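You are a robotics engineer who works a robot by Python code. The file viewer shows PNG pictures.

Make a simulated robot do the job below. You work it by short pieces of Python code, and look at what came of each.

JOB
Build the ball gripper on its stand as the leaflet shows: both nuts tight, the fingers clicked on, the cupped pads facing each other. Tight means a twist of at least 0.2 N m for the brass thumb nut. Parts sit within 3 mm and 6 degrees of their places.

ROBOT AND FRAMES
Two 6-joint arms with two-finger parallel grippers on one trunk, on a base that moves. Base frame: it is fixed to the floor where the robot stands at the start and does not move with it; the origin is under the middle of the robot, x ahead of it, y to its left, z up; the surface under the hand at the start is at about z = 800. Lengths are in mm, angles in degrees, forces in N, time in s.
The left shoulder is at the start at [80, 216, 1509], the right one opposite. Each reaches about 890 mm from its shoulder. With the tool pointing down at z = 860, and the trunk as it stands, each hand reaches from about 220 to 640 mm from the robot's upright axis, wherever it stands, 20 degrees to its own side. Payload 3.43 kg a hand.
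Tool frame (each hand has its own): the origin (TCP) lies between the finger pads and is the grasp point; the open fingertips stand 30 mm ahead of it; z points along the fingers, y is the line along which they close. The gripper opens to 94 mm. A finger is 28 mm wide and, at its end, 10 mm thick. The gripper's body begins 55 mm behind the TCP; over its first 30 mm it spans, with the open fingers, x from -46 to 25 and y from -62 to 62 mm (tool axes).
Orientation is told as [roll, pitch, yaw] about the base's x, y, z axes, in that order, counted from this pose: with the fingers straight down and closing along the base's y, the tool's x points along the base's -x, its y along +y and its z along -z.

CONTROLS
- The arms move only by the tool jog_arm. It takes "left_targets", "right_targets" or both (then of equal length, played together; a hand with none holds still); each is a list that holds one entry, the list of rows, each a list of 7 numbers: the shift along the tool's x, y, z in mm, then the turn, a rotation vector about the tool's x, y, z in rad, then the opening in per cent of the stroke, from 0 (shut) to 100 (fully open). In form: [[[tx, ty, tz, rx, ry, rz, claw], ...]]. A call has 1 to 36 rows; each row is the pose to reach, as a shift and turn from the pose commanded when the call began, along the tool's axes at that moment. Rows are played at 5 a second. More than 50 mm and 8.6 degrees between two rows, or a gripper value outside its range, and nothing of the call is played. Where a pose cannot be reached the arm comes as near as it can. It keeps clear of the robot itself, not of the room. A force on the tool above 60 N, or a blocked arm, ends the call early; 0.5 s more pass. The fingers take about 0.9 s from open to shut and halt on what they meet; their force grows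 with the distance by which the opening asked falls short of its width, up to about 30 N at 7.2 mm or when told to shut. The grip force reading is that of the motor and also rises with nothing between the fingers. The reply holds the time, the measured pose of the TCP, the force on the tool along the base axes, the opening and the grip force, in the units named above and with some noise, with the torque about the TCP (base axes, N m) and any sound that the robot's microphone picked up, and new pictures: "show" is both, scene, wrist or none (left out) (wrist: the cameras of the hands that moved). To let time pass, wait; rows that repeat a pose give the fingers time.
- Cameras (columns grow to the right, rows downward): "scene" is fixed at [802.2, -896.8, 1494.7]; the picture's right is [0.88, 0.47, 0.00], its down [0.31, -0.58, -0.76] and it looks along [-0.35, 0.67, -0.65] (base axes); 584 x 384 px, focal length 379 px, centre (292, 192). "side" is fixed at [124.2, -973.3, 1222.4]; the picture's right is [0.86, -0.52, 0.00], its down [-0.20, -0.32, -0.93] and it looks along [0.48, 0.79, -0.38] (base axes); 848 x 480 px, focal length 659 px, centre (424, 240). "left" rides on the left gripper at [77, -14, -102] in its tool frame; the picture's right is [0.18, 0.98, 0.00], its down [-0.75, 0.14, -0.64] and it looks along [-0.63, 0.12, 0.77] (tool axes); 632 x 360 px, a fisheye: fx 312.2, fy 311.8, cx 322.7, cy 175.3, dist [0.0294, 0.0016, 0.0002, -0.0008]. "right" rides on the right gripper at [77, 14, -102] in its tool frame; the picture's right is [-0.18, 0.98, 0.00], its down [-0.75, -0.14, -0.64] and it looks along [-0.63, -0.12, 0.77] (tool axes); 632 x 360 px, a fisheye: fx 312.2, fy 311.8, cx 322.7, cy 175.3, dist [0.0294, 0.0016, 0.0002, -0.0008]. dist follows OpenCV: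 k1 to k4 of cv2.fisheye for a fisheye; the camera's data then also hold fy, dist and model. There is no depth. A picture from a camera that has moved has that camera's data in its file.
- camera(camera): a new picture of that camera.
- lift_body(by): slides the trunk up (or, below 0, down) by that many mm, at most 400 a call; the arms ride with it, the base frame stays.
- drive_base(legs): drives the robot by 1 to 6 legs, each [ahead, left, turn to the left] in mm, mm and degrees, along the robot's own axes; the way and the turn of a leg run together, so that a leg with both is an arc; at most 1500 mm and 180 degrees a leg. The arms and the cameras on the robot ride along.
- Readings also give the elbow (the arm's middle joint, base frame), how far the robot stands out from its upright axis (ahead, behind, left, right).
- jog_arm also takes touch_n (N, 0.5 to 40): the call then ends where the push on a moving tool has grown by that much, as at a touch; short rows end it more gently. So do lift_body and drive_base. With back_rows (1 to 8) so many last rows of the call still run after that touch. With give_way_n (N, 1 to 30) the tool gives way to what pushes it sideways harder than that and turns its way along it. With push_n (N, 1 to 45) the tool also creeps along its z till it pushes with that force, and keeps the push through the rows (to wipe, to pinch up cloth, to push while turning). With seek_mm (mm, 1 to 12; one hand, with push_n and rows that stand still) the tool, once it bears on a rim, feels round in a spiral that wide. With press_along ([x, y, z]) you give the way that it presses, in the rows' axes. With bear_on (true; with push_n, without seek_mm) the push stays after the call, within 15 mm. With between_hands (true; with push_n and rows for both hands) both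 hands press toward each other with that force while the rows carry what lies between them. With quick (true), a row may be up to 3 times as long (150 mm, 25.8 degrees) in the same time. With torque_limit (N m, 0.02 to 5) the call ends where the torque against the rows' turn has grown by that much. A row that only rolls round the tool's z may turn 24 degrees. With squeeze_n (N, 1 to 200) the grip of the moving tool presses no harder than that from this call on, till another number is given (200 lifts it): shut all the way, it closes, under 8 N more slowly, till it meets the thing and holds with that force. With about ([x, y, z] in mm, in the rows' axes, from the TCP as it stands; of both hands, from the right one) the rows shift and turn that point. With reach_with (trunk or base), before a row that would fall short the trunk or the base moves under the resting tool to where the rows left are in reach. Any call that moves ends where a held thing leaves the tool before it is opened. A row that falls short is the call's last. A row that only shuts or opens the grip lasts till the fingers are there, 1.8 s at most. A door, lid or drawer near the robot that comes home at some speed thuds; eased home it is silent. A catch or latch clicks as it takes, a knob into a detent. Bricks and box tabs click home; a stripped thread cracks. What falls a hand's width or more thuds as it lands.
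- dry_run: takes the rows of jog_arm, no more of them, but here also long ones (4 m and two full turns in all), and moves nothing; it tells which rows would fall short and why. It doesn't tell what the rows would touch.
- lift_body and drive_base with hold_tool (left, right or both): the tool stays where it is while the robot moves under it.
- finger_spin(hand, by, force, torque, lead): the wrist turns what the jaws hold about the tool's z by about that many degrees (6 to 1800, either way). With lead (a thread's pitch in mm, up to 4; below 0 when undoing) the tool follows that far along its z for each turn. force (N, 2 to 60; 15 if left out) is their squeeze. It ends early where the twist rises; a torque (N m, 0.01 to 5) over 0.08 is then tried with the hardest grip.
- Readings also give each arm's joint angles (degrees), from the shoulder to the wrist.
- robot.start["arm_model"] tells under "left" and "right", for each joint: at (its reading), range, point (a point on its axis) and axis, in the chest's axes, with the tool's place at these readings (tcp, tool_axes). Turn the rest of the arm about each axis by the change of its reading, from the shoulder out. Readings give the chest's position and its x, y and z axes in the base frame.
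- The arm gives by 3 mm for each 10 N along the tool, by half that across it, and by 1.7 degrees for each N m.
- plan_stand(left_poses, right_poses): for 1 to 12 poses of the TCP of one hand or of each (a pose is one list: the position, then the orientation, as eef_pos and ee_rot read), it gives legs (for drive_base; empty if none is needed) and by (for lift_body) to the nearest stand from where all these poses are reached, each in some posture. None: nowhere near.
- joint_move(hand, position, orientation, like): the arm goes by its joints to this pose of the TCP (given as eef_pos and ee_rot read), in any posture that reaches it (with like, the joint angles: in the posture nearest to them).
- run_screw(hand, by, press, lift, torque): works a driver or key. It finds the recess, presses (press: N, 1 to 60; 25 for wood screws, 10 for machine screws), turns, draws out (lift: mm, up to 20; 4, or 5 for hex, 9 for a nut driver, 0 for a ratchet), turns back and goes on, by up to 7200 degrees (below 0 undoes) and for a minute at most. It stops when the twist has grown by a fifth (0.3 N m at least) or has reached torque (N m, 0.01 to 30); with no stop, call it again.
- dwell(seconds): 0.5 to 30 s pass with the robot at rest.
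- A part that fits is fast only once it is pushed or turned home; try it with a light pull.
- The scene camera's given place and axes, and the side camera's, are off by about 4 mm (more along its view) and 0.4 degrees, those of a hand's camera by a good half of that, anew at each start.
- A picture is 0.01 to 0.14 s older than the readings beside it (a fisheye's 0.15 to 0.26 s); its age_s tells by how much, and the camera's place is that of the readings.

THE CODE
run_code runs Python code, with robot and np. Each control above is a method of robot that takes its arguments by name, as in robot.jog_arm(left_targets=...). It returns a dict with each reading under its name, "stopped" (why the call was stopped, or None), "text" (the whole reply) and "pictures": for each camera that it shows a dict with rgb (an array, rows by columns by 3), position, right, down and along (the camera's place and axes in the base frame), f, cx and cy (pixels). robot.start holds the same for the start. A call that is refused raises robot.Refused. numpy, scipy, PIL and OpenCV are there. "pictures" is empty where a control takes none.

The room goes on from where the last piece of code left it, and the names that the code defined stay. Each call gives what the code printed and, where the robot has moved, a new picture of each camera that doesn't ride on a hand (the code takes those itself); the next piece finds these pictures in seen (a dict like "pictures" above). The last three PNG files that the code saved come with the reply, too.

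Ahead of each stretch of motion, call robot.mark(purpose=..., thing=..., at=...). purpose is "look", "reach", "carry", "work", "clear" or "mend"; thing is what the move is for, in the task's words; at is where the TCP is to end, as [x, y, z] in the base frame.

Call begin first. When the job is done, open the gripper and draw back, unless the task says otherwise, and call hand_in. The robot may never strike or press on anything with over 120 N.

Request:
begin()

```text
The code runs in /workdir/runs/start0.
clock: 0.0
left_eef_pos: [531.7, -8.5, 998.9]
left_ee_rot: [-0.1, -0.1, 0.0]
left_wrist_force: [0.0, 0.6, -0.5]
left_ft_torque: [-0.04, 0.03, -0.01]
left_width: 94.0
left_gripper_force: 0.0
left_joint angles: [-26.2, 24.4, 0.0, 74.2, 0.0, -98.7, 26.2]
left_elbow: [242.3, 134.7, 1191.2]
right_eef_pos: [419.6, -455.3, 1055.1]
right_ee_rot: [-0.2, 0.0, 0.0]
right_wrist_force: [0.2, -0.9, 0.1]
right_ft_torque: [0.0, -0.01, -0.01]
right_width: 93.9
right_gripper_force: 0.0
right_joint angles: [35.3, 11.9, 0.0, 102.6, 0.0, -114.6, -35.3]
right_elbow: [172.0, -281.5, 1162.1]
trunk travel left (down, up): [-840.0, 0.0]
robot x, y, heading: [0.4, -2.8, -0.3]
stands out: [583.0, 332.0, 309.0, 518.0]
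chest position: [0.4, 0.1, 1509.2]
chest axes: [[1.0, 0.0, -0.0002], [0.0, 1.0, 0.0001], [0.0002, -0.0001, 1.0]]
at 0 s; pictures: scene, side
```

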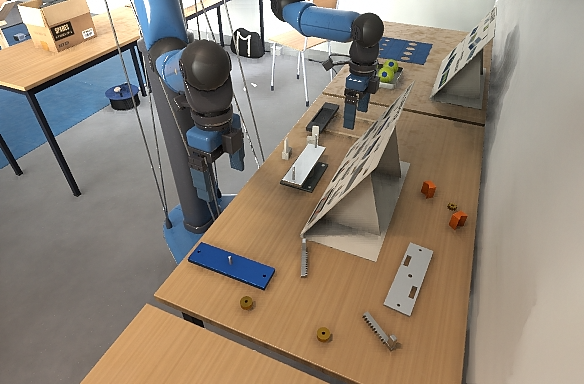

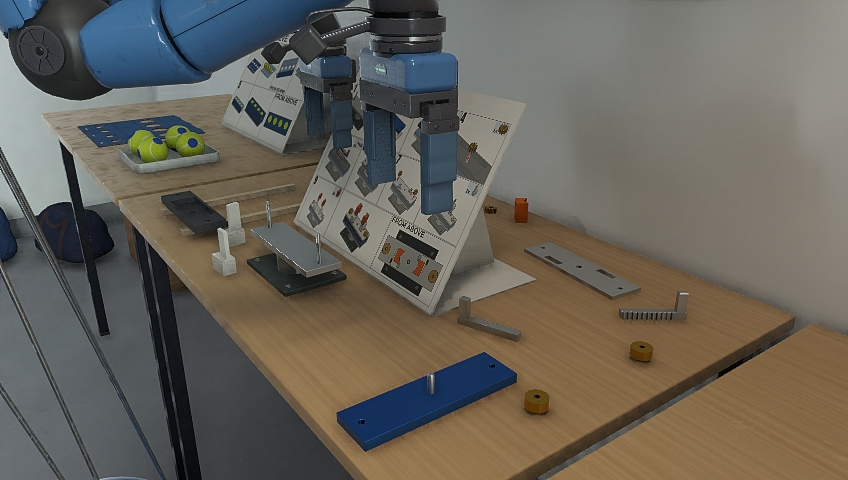

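```python
from PIL import Image
import cv2, json
print(robot.start.keys())
print(robot.start['arm_model'])
P={}
for c in ['scene','side','left','right']:
    r=robot.camera(camera=c)
    P[c]=r['pictures'][c]
    print(c,{k:v for k,v in P[c].items() if k!='rgb'})
def save(im,name,s=1):
    im=Image.fromarray(im)
    if s!=1: im=im.resize((int(im.width*s),int(im.height*s)),Image.LANCZOS)
    im.save(name)
save(P['scene']['rgb'],'scene0.png',3)
save(P['left']['rgb'],'left0.png',2)
save(P['right']['rgb'],'right0.png',2)
```

```text
dict_keys(['stopped', 'text', 'clock', 'left_eef_pos', 'left_ee_rot', 'left_wrist_force', 'left_ft_torque', 'left_width', 'left_gripper_force', 'left_joint angles', 'left_elbow', 'right_eef_pos', 'right_ee_rot', 'right_wrist_force', 'right_ft_torque', 'right_width', 'right_gripper_force', 'right_joint angles', 'right_elbow', 'trunk travel left (down, up)', 'robot x, y, heading', 'stands out', 'chest position', 'chest axes', 'pictures', 'arm_model'])
{'left': {'at': [-26.23, 24.45, 0.0, 74.22, 0.0, -98.67, 26.24], 'range': [[-107.0, 107.0], [-66.0, 124.0], [0.0, 0.0], [2.0, 147.0], [-164.0, 164.0], [-115.0, 115.0], [-172.0, 172.0]], 'point': [[79.6, 215.8, 102.1], [79.7, 215.8, 0.2], [120.1, 195.9, -98.8], [244.5, 134.6, -314.4], [339.6, 87.7, -335.6], [531.1, -6.7, -303.0], [531.1, -6.7, -373.0]], 'axis': [[-0.0002, 0.0001, 1.0], [-0.442, -0.897, 0.0], [0.0, 0.0, 0.0], [-0.442, -0.897, 0.0], [-0.8867, 0.4369, -0.151], [-0.442, -0.897, 0.0], [-0.0002, 0.0001, 1.0]], 'slides': [False, False, False, False, False, False, False], 'tcp': [531.2, -6.7, -508.0], 'tool_axes': [[-1.0, -0.0002, -0.0002], [-0.0002, 1.0, -0.0001], [0.0002, -0.0001, -1.0]]}, 'right': {'at': [35.28, 11.91, 0.0, 102.64, 0.0, -114.55, -35.28], 'range': [[-107.0, 107.0], [-66.0,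 124.0], [0.0, 0.0], [2.0, 147.0], [-164.0, 164.0], [-115.0, 115.0], [-172.0, 172.0]], 'point': [[79.6, -215.5, 102.1], [79.7, -215.5, 0.2], [98.0, -228.5, -106.1], [170.4, -279.6, -346.7], [258.4, -341.9, -338.1], [418.7, -455.3, -248.3], [418.7, -455.4, -318.3]], 'axis': [[0.0002, -0.0001, -1.0], [-0.5776, -0.8163, 0.0], [0.0, 0.0, 0.0], [-0.5776, -0.8163, 0.0], [0.7424, -0.5253, 0.4158], [-0.5776, -0.8163, 0.0], [0.0002, -0.0002, -1.0]], 'slides': [False, False, False, False, False, False, False], 'tcp': [418.8, -455.4, -453.3], 'tool_axes': [[-1.0, 0.0, -0.0002], [0.0, 1.0, -0.0002], [0.0002, -0.0002, -1.0]]}}
scene {'position': array([ 802.2, -896.8, 1494.7]), 'right': array([0.884 , 0.4675, 0.    ]), 'down': array([ 0.3054, -0.5776, -0.757 ]), 'along': array([-0.3539,  0.6692, -0.6534]), 'f': 379.3, 'cx': 292.0, 'cy': 192.0, 'age_s': 0.043}
side {'position': array([ 124.2, -973.3, 1222.4]), 'right': array([ 0.8552, -0.5182,  0.    ]), 'down': array([-0.1963, -0.324 , -0.9254]), 'along': array([ 0.4796,  0.7915, -0.3789]), 'f': 659.4, 'cx': 424.0, 'cy': 240.0, 'age_s': 0.05}
left {'position': array([ 456.4,  -20.4, 1102.8]), 'right': array([-1.836e-01,  9.830e-01,  4.000e-04]), 'down': array([0.7536, 0.1406, 0.6421]), 'along': array([ 0.6312,  0.1182, -0.7665]), 'f': 312.2, 'cx': 322.7, 'cy': 175.3, 'fy': 311.8, 'dist': array([ 0.0294,  0.0016,  0.0002, -0.0008]), 'model': 'fisheye', 'age_s': 0.17}
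right {'position': array([ 341.7, -439.8, 1157.1]), 'right': array([ 0.184 ,  0.9829, -0.001 ]), 'down': array([ 0.7536, -0.1404,  0.6421]), 'along': array([ 0.6311, -0.119 , -0.7665]), 'f': 312.2, 'cx': 322.7, 'cy': 175.3, 'fy': 311.8, 'dist': array([ 0.0294,  0.0016,  0.0002, -0.0008]), 'model': 'fisheye', 'age_s': 0.228}
at 0 s; pictures: scene0.png, left0.png, right0.png
```

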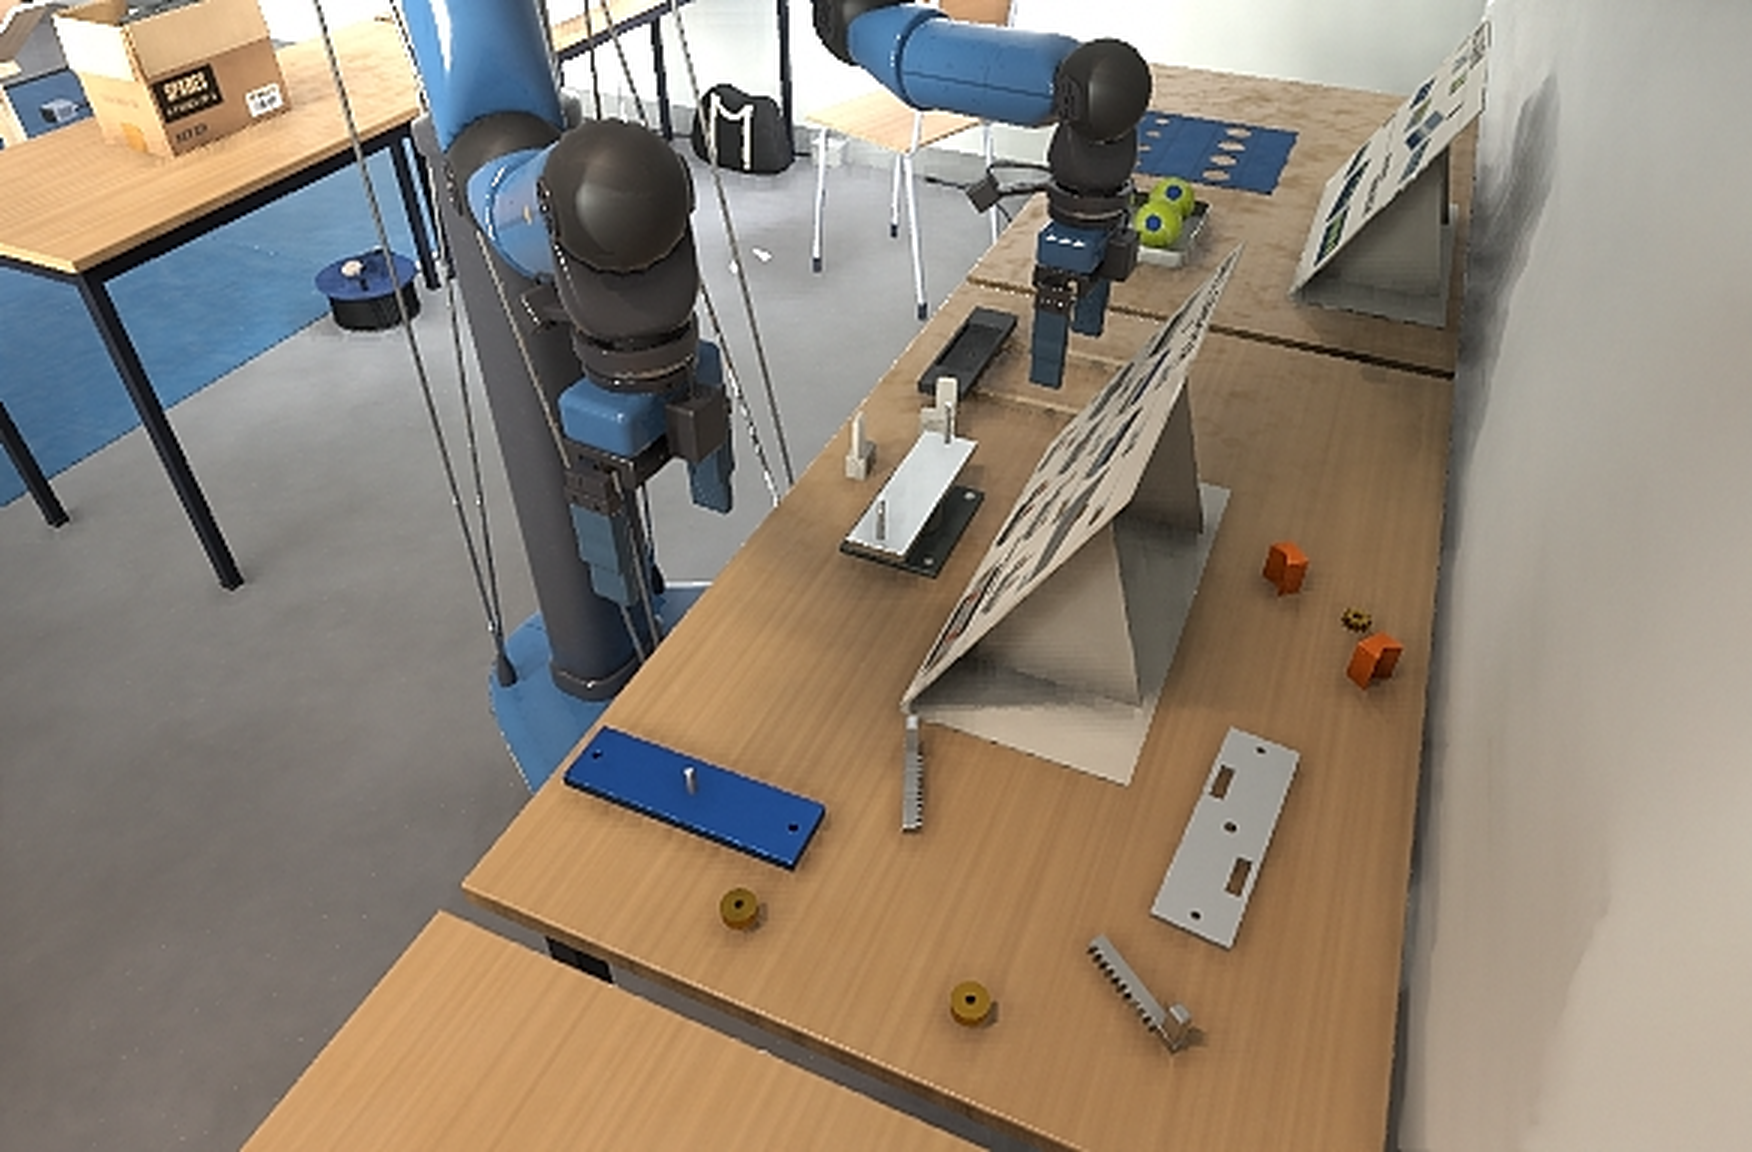

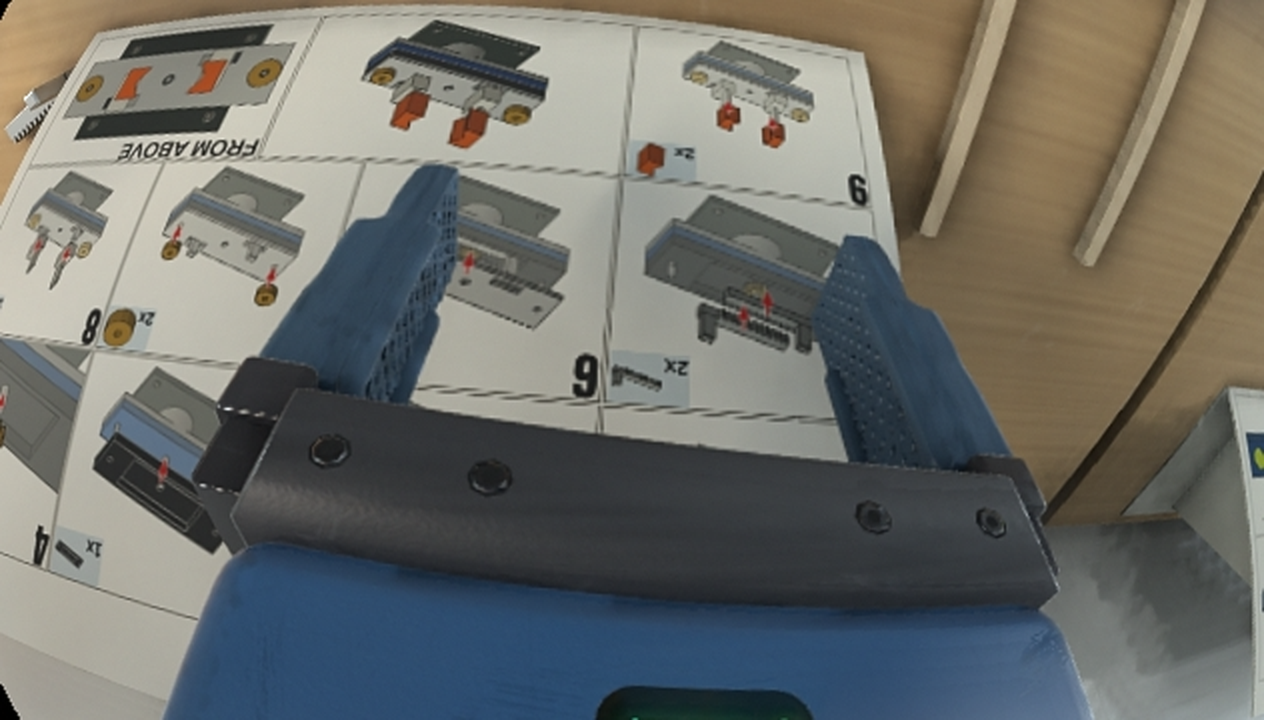

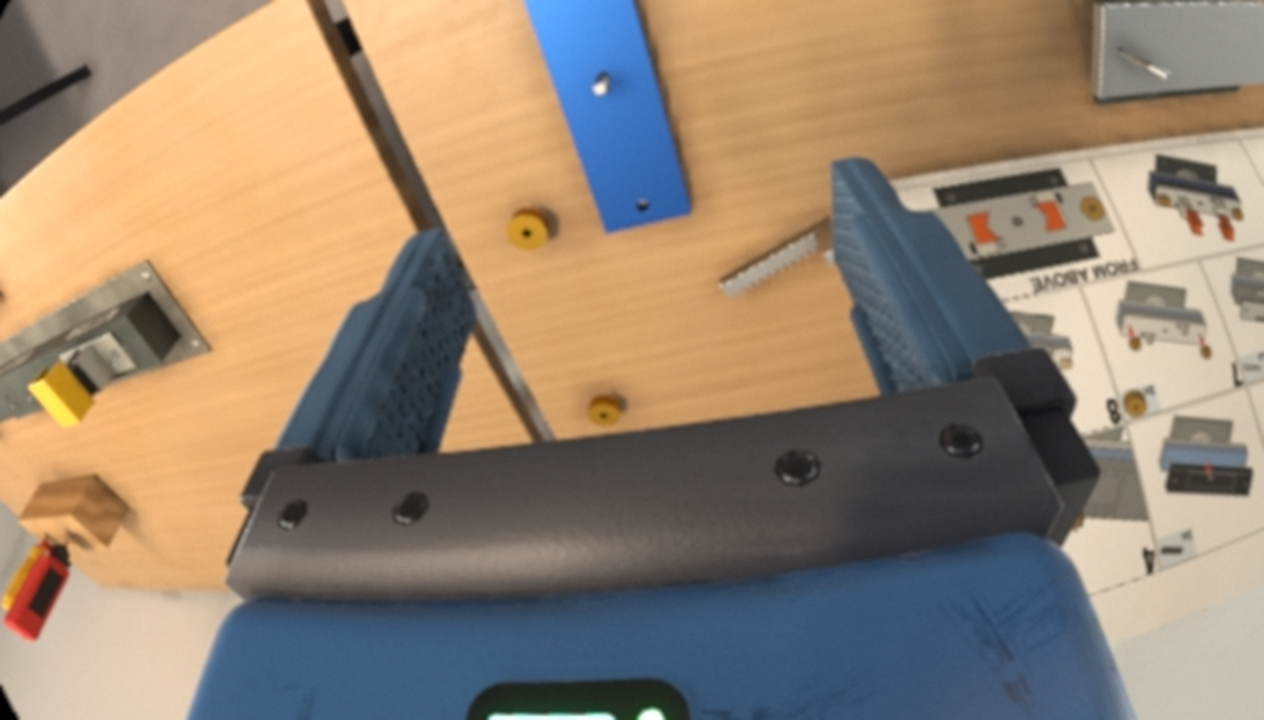

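```python
from scipy.spatial.transform import Rotation as Rot
from scipy.optimize import least_squares
np.set_printoptions(precision=2,suppress=True,linewidth=160)
def camR(c):
    M=np.array([c['right'],c['down'],c['along']],float)
    u,s,vt=np.linalg.svd(M); return u@vt
def proj(c,X):
    X=np.asarray(X,float); sh=X.shape[:-1]
    p=(X.reshape(-1,3)-c['position'])@camR(c).T
    if c.get('model')=='fisheye':
        r=np.hypot(p[:,0],p[:,1])+1e-12; th=np.arctan2(r,p[:,2]); k=c['dist']
        td=th*(1+k[0]*th**2+k[1]*th**4+k[2]*th**6+k[3]*th**8)
        u=c['f']*td*p[:,0]/r+c['cx']; v=c['fy']*td*p[:,1]/r+c['cy']
    else:
        u=c['f']*p[:,0]/p[:,2]+c['cx']; v=c['f']*p[:,1]/p[:,2]+c['cy']
    return np.stack([u,v],-1).reshape(sh+(2,))
def ray(c,uv):
    u,v=uv
    if c.get('model')=='fisheye':
        x=(u-c['cx'])/c['f']; y=(v-c['cy'])/c['fy']; td=np.hypot(x,y)+1e-12; th=td; k=c['dist']
        for _ in range(20): th=td/(1+k[0]*th**2+k[1]*th**4+k[2]*th**6+k[3]*th**8)
        d=np.array([np.sin(th)*x/td,np.sin(th)*y/td,np.cos(th)])
    else:
        d=np.array([(u-c['cx'])/c['f'],(v-c['cy'])/c['f'],1.]); d/=np.linalg.norm(d)
    return camR(c).T@d
def onz(c,uv,z):
    d=ray(c,uv); return c['position']+d*(z-c['position'][2])/d[2]
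def tri(obs):
    A=np.zeros((3,3));b=np.zeros(3)
    for c,uv in obs:
        d=ray(c,uv); M=np.eye(3)-np.outer(d,d); A+=M; b+=M@c['position']
    X=np.linalg.solve(A,b)
    return X,[float(np.linalg.norm(np.cross(X-c['position'],ray(c,uv)))) for c,uv in obs]
def rect(c,O,ex,ey,w,h,s):
    a,b=np.meshgrid(np.arange(int(w*s))/s,np.arange(int(h*s))/s)
    X=np.asarray(O,float)+a[...,None]*np.asarray(ex,float)+b[...,None]*np.asarray(ey,float)
    uv=proj(c,X).astype(np.float32)
    return cv2.remap(c['rgb'],uv[...,0],uv[...,1],cv2.INTER_CUBIC)
def shot(name,n=4):
    cs=[robot.camera(camera=name)['pictures'][name] for _ in range(n)]
    c=dict(cs[-1]); c['rgb']=np.mean([x['rgb'].astype(float) for x in cs],0).round().astype(np.uint8)
    for k in ['position','right','down','along']: c[k]=np.mean([x[k] for x in cs],0)
    return c
from PIL import ImageDraw
def crop(c,x0,y0,x1,y1,s,name,grid=10):
    rgb=c['rgb'] if isinstance(c,dict) else c
    im=Image.fromarray(rgb[y0:y1,x0:x1]).resize(((x1-x0)*s,(y1-y0)*s),Image.BICUBIC)
    if grid:
        d=ImageDraw.Draw(im)
        for x in range(-(-x0//grid)*grid,x1,grid):
            X=(x-x0+.5)*s; d.line([(X,0),(X,8)],fill=(255,0,0)); d.text((X+2,8),str(x),fill=(255,0,0))
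        for y in range(-(-y0//grid)*grid,y1,grid):
            Y=(y-y0+.5)*s; d.line([(0,Y),(8,Y)],fill=(255,0,0)); d.text((10,Y-5),str(y),fill=(255,0,0))
    if name: im.save(name)
    return im
for c in ['scene','side','left','right']:
    P[c]=shot(c,8)
print(P['left']['position'],P['right']['position'])
save(P['left']['rgb'][::-1,::-1].copy(),'left0.png',3)
crop(P['side'],140,80,560,330,4,'side0.png',20)
crop(P['side'],320,180,720,460,4,'side1.png',20)
```

```text
[ 456.4  -20.4 1102.8] [ 341.7 -439.8 1157.1]
at 0 s; pictures: left0.png, side0.png, side1.png
```

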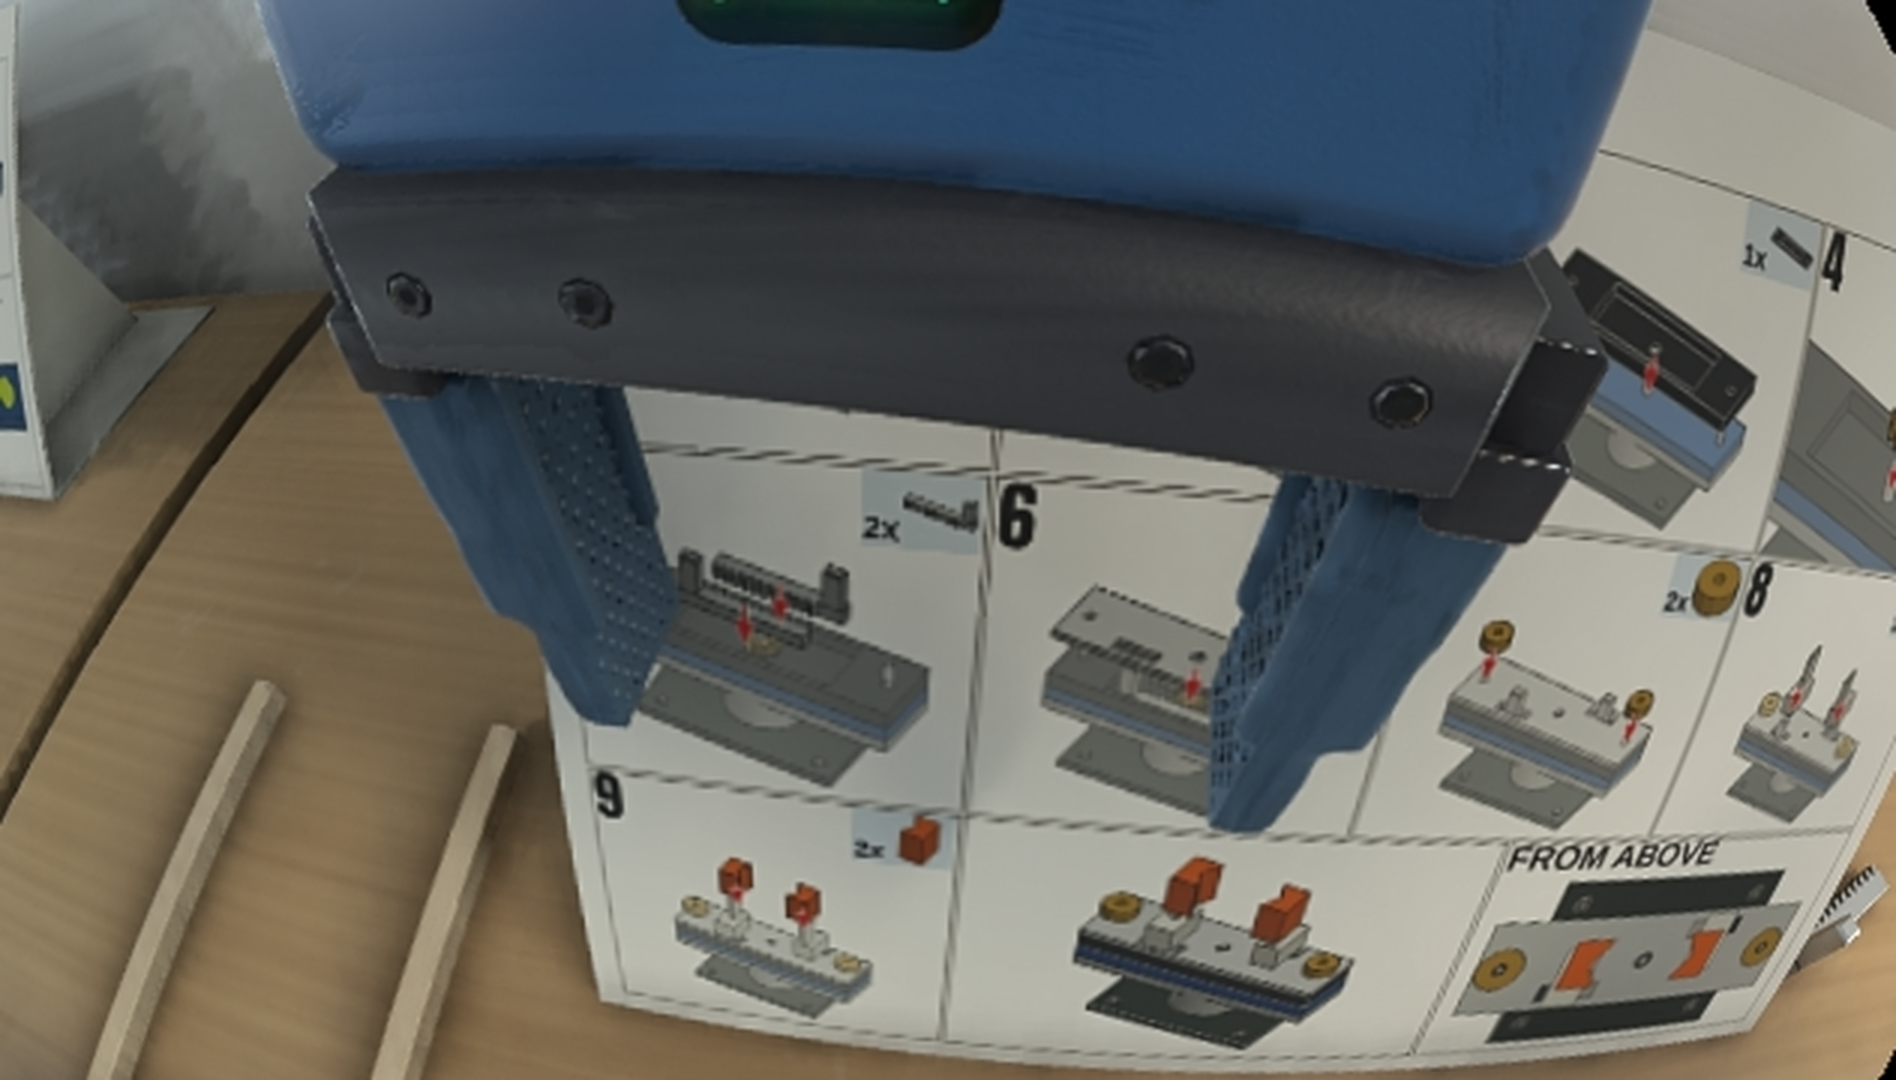

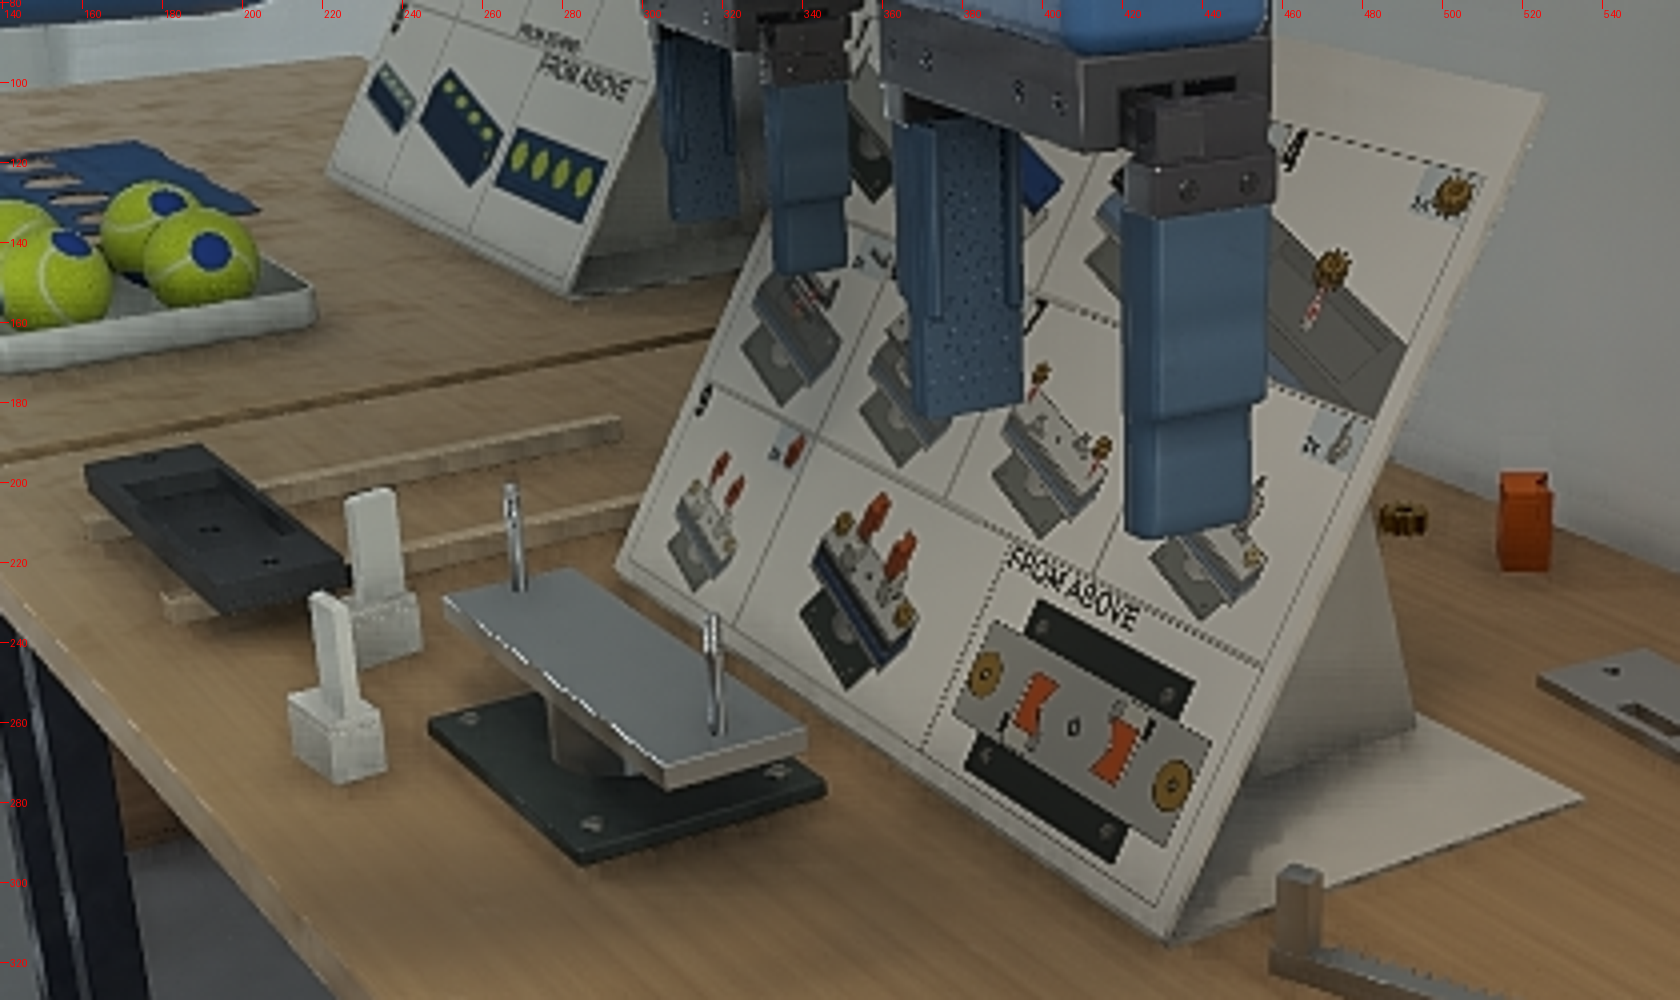

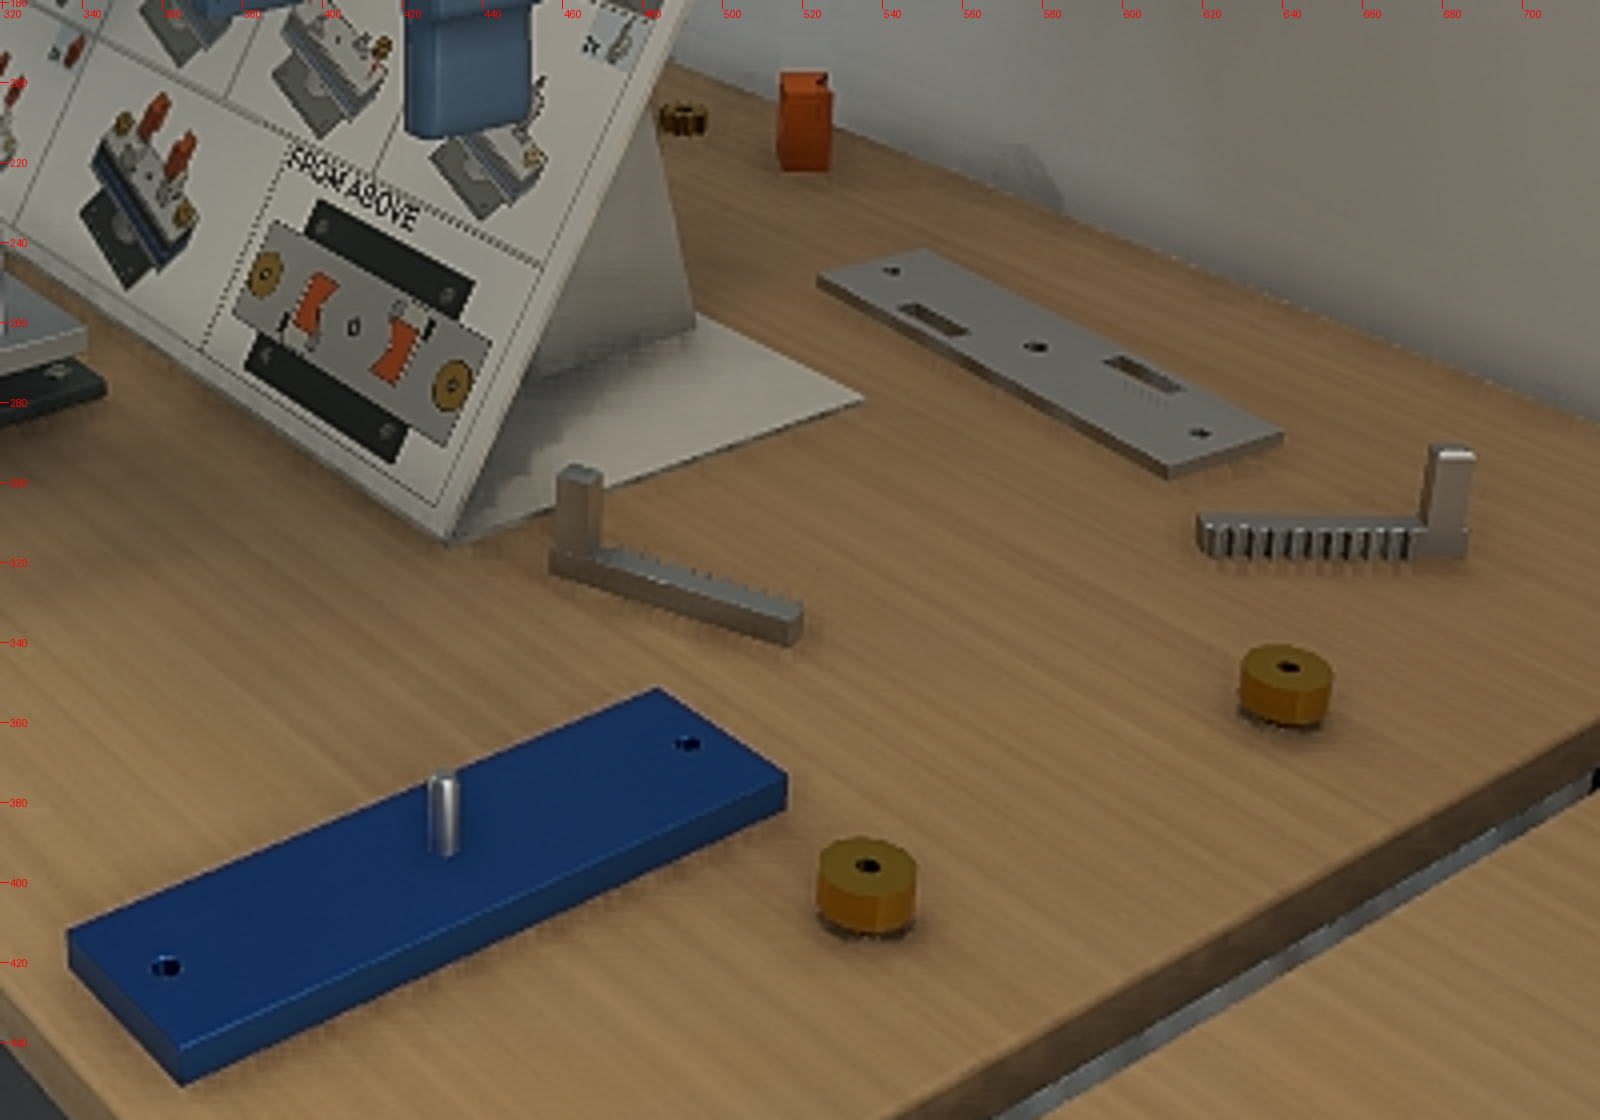

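```python
def topview(c,xc,yc,z,w,h,s,name=None,grid=20):
    # image up = +x, image right = -y
    im=rect(c,[xc+h/2,yc+w/2,z],[0,-1,0],[-1,0,0],w,h,s)
    im=Image.fromarray(im); d=ImageDraw.Draw(im)
    if grid:
        for y in np.arange(np.ceil((yc-w/2)/grid)*grid,yc+w/2,grid):
            X=(yc+w/2-y)*s; d.line([(X,0),(X,8)],fill=(255,0,0)); d.text((X+2,8),'%d'%y,fill=(255,0,0))
            for x in np.arange(np.ceil((xc-h/2)/grid)*grid,xc+h/2,grid):
                Y=(xc+h/2-x)*s; d.line([(X-2,Y),(X+2,Y)],fill=(255,0,0)); d.line([(X,Y-2),(X,Y+2)],fill=(255,0,0))
        for x in np.arange(np.ceil((xc-h/2)/grid)*grid,xc+h/2,grid):
            Y=(xc+h/2-x)*s; d.line([(0,Y),(8,Y)],fill=(255,0,0)); d.text((10,Y-5),'%d'%x,fill=(255,0,0))
    if name: im.save(name)
    return im
crop(P['scene'],180,225,350,350,9,'a.png')
crop(P['scene'],270,95,370,200,10,'b.png')
crop(P['scene'],350,170,480,360,7,'c.png')
```

```text
at 0 s; pictures: a.png, b.png, c.png
```

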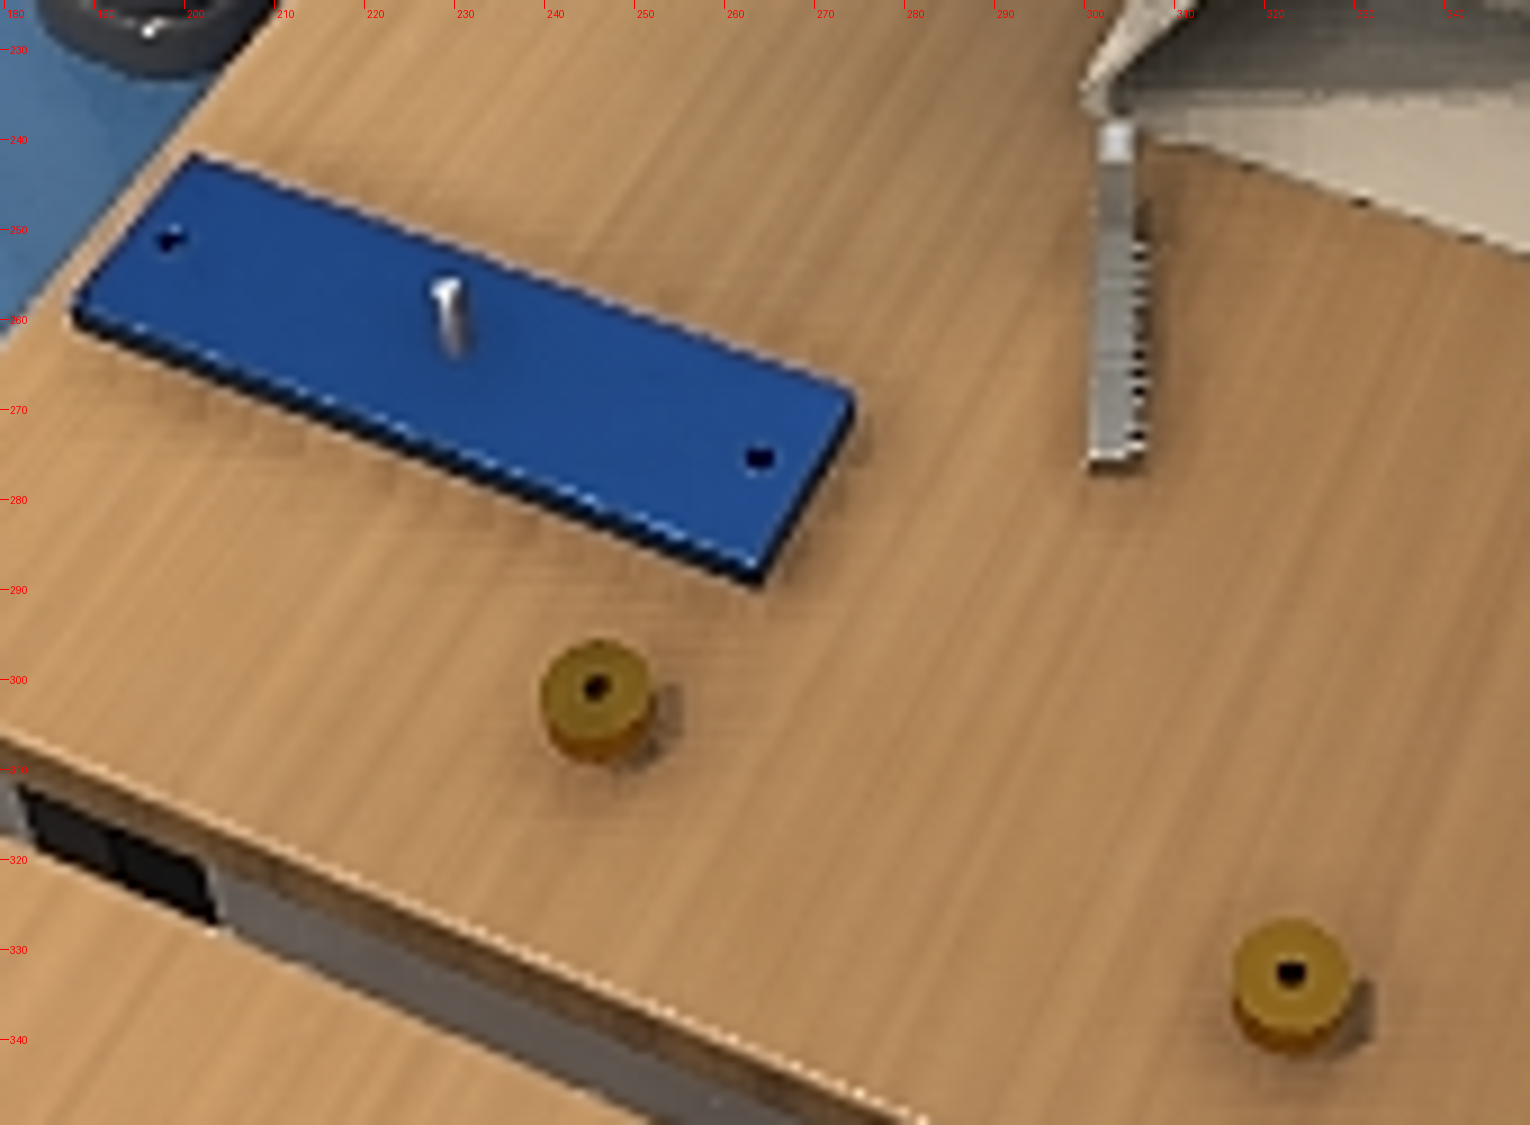

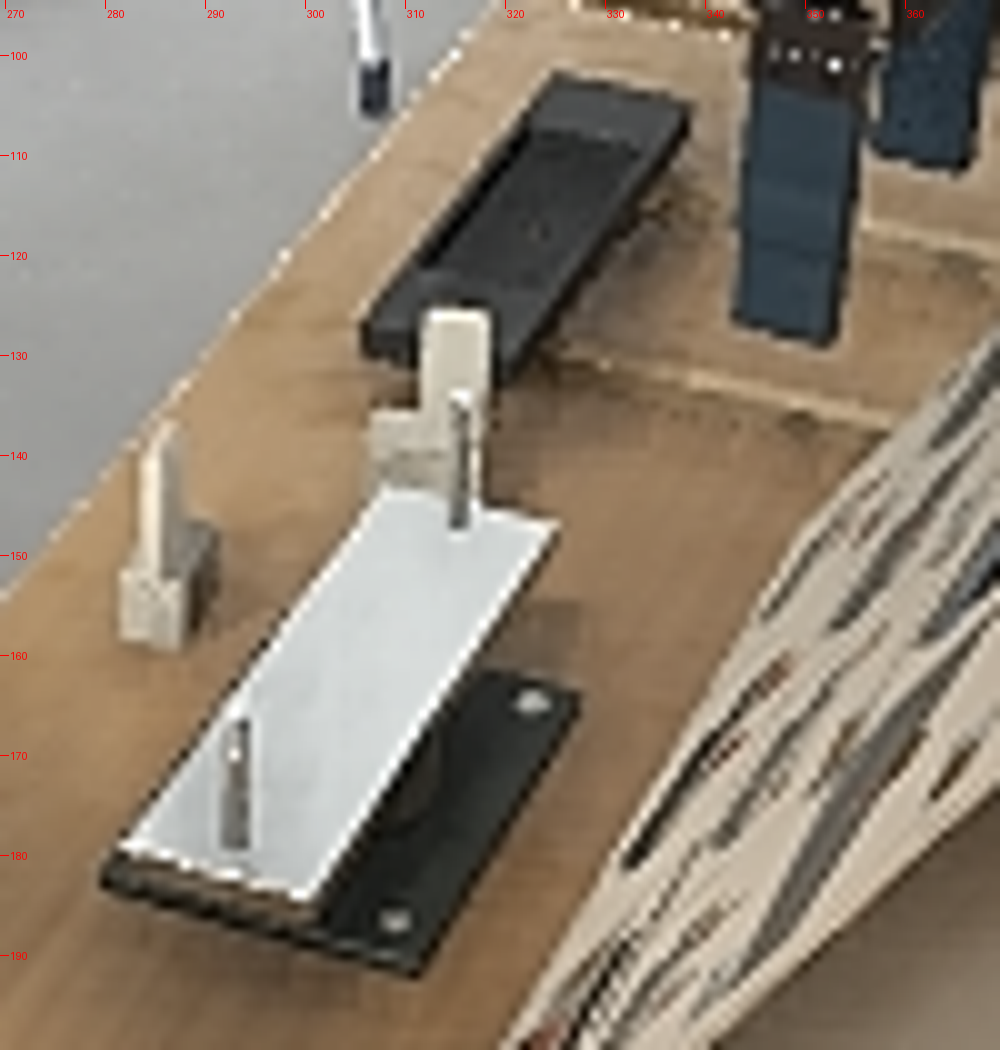

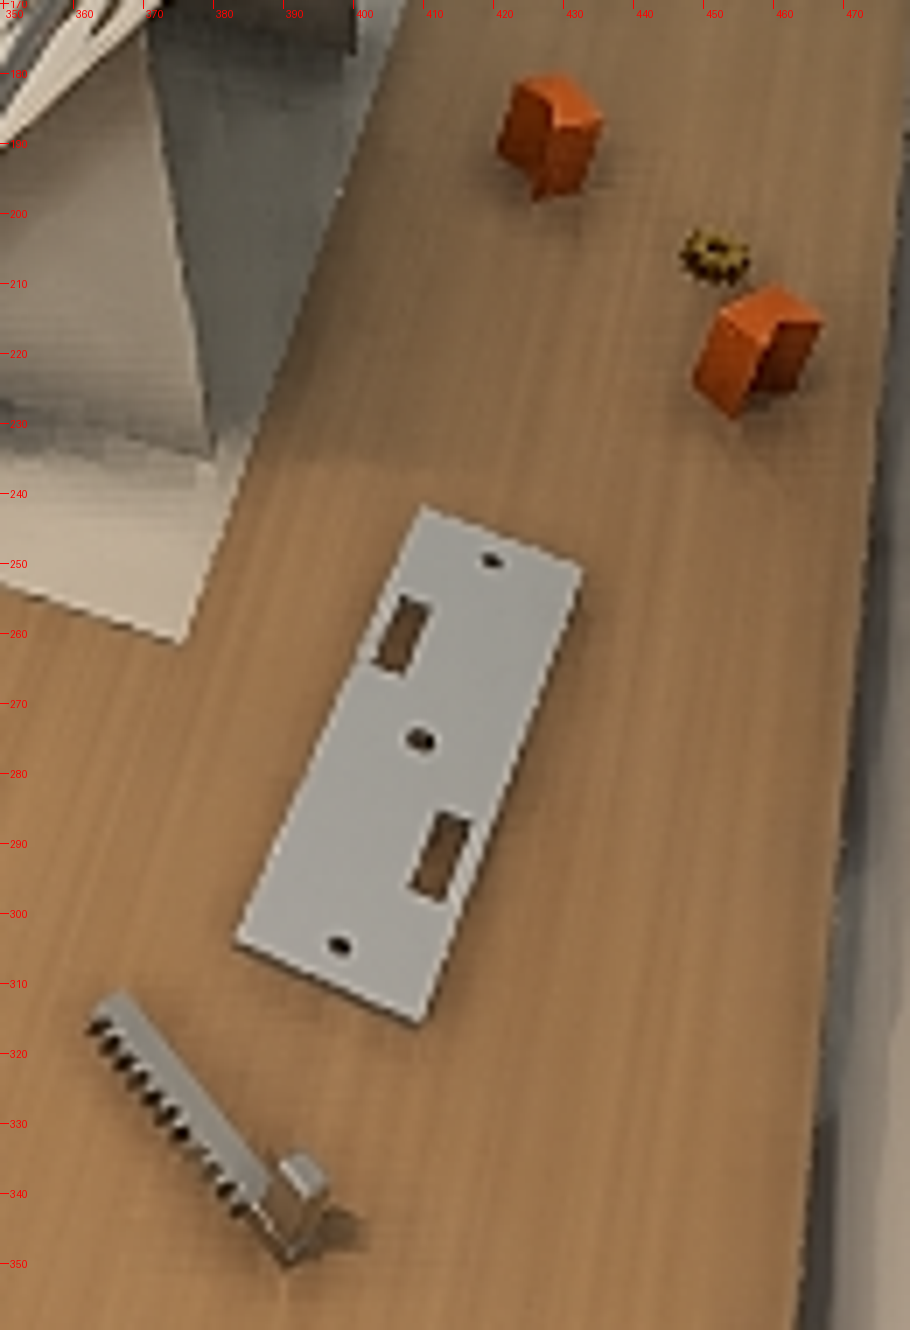

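```python
def Z(x0,y0,s): return lambda X,Y:(x0+X/s-.5,y0+Y/s-.5)
A=Z(180,225,9);B=Z(270,95,10);C=Z(350,170,7);S0=Z(140,80,4);S1=Z(320,180,4);R0=Z(0,0,2)
for k in ['scene','side']:
    P[k]['cx']=P[k]['rgb'].shape[1]/2-.5;P[k]['cy']=P[k]['rgb'].shape[0]/2-.5
F={
'blueH1':dict(scene=A(171,240),side=S1(166,967)),
'blueH2':dict(scene=A(760,458),side=S1(687,744),right=R0(643,205)),
'bluePin':dict(scene=A(447,288),side=S1(444,774)),
'blueC1':dict(scene=A(192,153),side=S1(68,931)),
'blueC2':dict(scene=A(855,393),side=S1(657,687),right=R0(691,212)),
'blueC3':dict(scene=A(757,569),side=S1(788,775),right=R0(606,233)),
'blueC4':dict(scene=A(72,305),side=S1(181,1048)),
'nut1':dict(scene=A(597,687),side=S1(868,866),right=R0(527,233)),
'nut2':dict(scene=A(1291,972),side=S1(1288,667),right=R0(604,415)),
'stud1top':dict(scene=B(237,722),side=S0(712,616)),
'stud1bot':dict(scene=B(236,846),side=S0(717,733)),
'stud2top':dict(scene=B(461,394),side=S0(511,485)),
'stud2bot':dict(scene=B(459,526),side=S0(519,589)),
'stC1':dict(scene=B(313,900),side=S0(806,728)),
'stC2':dict(scene=B(118,847),side=S0(665,767)),
'stC3':dict(scene=B(560,522),side=S0(568,568)),
'covH1':dict(scene=C(491,561),side=S1(891,271)),
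'covH0':dict(scene=C(421,740),side=S1(1036,347)),
'covH2':dict(scene=C(339,945),side=S1(1200,433)),
'rack1post':dict(scene=A(1116,142),side=S1(579,470)),
'rack1end':dict(scene=A(1090,456),side=S1(790,620)),
'rack2post':dict(scene=C(303,1174),side=S1(1452,451)),
'rack2end':dict(scene=C(120,989),side=S1(1198,515)),
'gear':dict(scene=C(716,248),side=S1(683,107)),
'pad2':dict(scene=C(770,311),side=S1(805,78)),
'leafBR':dict(scene=A(1100,118),side=S1(448,543)),
'leafback':dict(scene=C(183,644),side=S1(864,398)),
'hC1':dict(scene=B(553,70),side=S0(85,466)),
'hC2':dict(scene=B(694,100),side=S0(202,444)),
'hC3':dict(scene=B(360,320),side=S0(219,590)),
'fing1top':dict(scene=B(160,440),side=S0(329,596)),
'fing2top':dict(scene=B(457,314),side=S0(369,493)),
}
for k,v in F.items():
    X,e=tri([(P[c],uv) for c,uv in v.items()]); print(k,X,np.round(e,1))
topview(P['scene'],560,-200,803,900,620,2,'a.png',50)
```

```text
blueH1 [ 344.51 -491.13  816.91] [1.1 1.1]
blueH2 [ 511.73 -475.13  813.11] [0.7 2.4 2.1]
bluePin [ 428.42 -484.3   838.82] [0.7 0.7]
blueC1 [ 330.35 -464.65  816.18] [1.3 1.3]
blueC2 [ 522.07 -446.93  812.92] [0.6 2.4 2.2]
blueC3 [ 526.98 -501.74  812.31] [0.9 2.1 2. ]
blueC4 [ 334.89 -518.84  815.82] [0.9 0.9]
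nut1 [ 513.91 -549.63  817.45] [1.  2.1 1.8]
nut2 [ 681.53 -538.51  816.7 ] [0.7 2.  1.8]
stud1top [ 432.13 -187.46  890.66] [0.1 0.1]
stud1bot [ 431.41 -186.33  847.14] [0.3 0.3]
stud2top [418.43 -18.86 892.06] [1.5 1.5]
stud2bot [418.96 -17.51 846.8 ] [0.2 0.2]
stC1 [ 460.11 -196.72  846.56] [0.5 0.5]
stC2 [ 404.76 -204.13  848.43] [1. 1.]
stC3 [444.87  -0.42 845.55] [0.4 0.4]
covH1 [ 794.42 -236.94  808.3 ] [0.8 0.8]
covH0 [ 792.72 -321.29  808.37] [0.5 0.5]
covH2 [ 790.39 -405.64  808.64] [0.6 0.6]
rack1post [ 552.45 -365.58  840.51] [0.1 0.1]
rack1end [ 581.69 -437.12  813.1 ] [0.2 0.2]
rack2post [ 801.59 -498.22  838.53] [0.9 0.9]
rack2end [ 738.82 -452.55  812.39] [0.2 0.2]
gear [832.21 -46.63 813.29] [1.6 1.6]
pad2 [ 853.91 -106.64  841.3 ] [1.4 1.4]
leafBR [ 529.12 -326.79  801.71] [1.2 1.2]
leafback [ 713.68 -316.25  804.58] [0.6 0.6]
hC1 [312.44 293.54 828.23] [0.8 0.8]
hC2 [367.26 296.78 828.54] [0.4 0.4]
hC3 [327.75 101.38 827.13] [1.9 1.9]
fing1top [336.68 -54.81 873.35] [0.3 0.3]
fing2top [383.17  54.89 871.9 ] [0. 0.]
at 0 s; pictures: a.png
```

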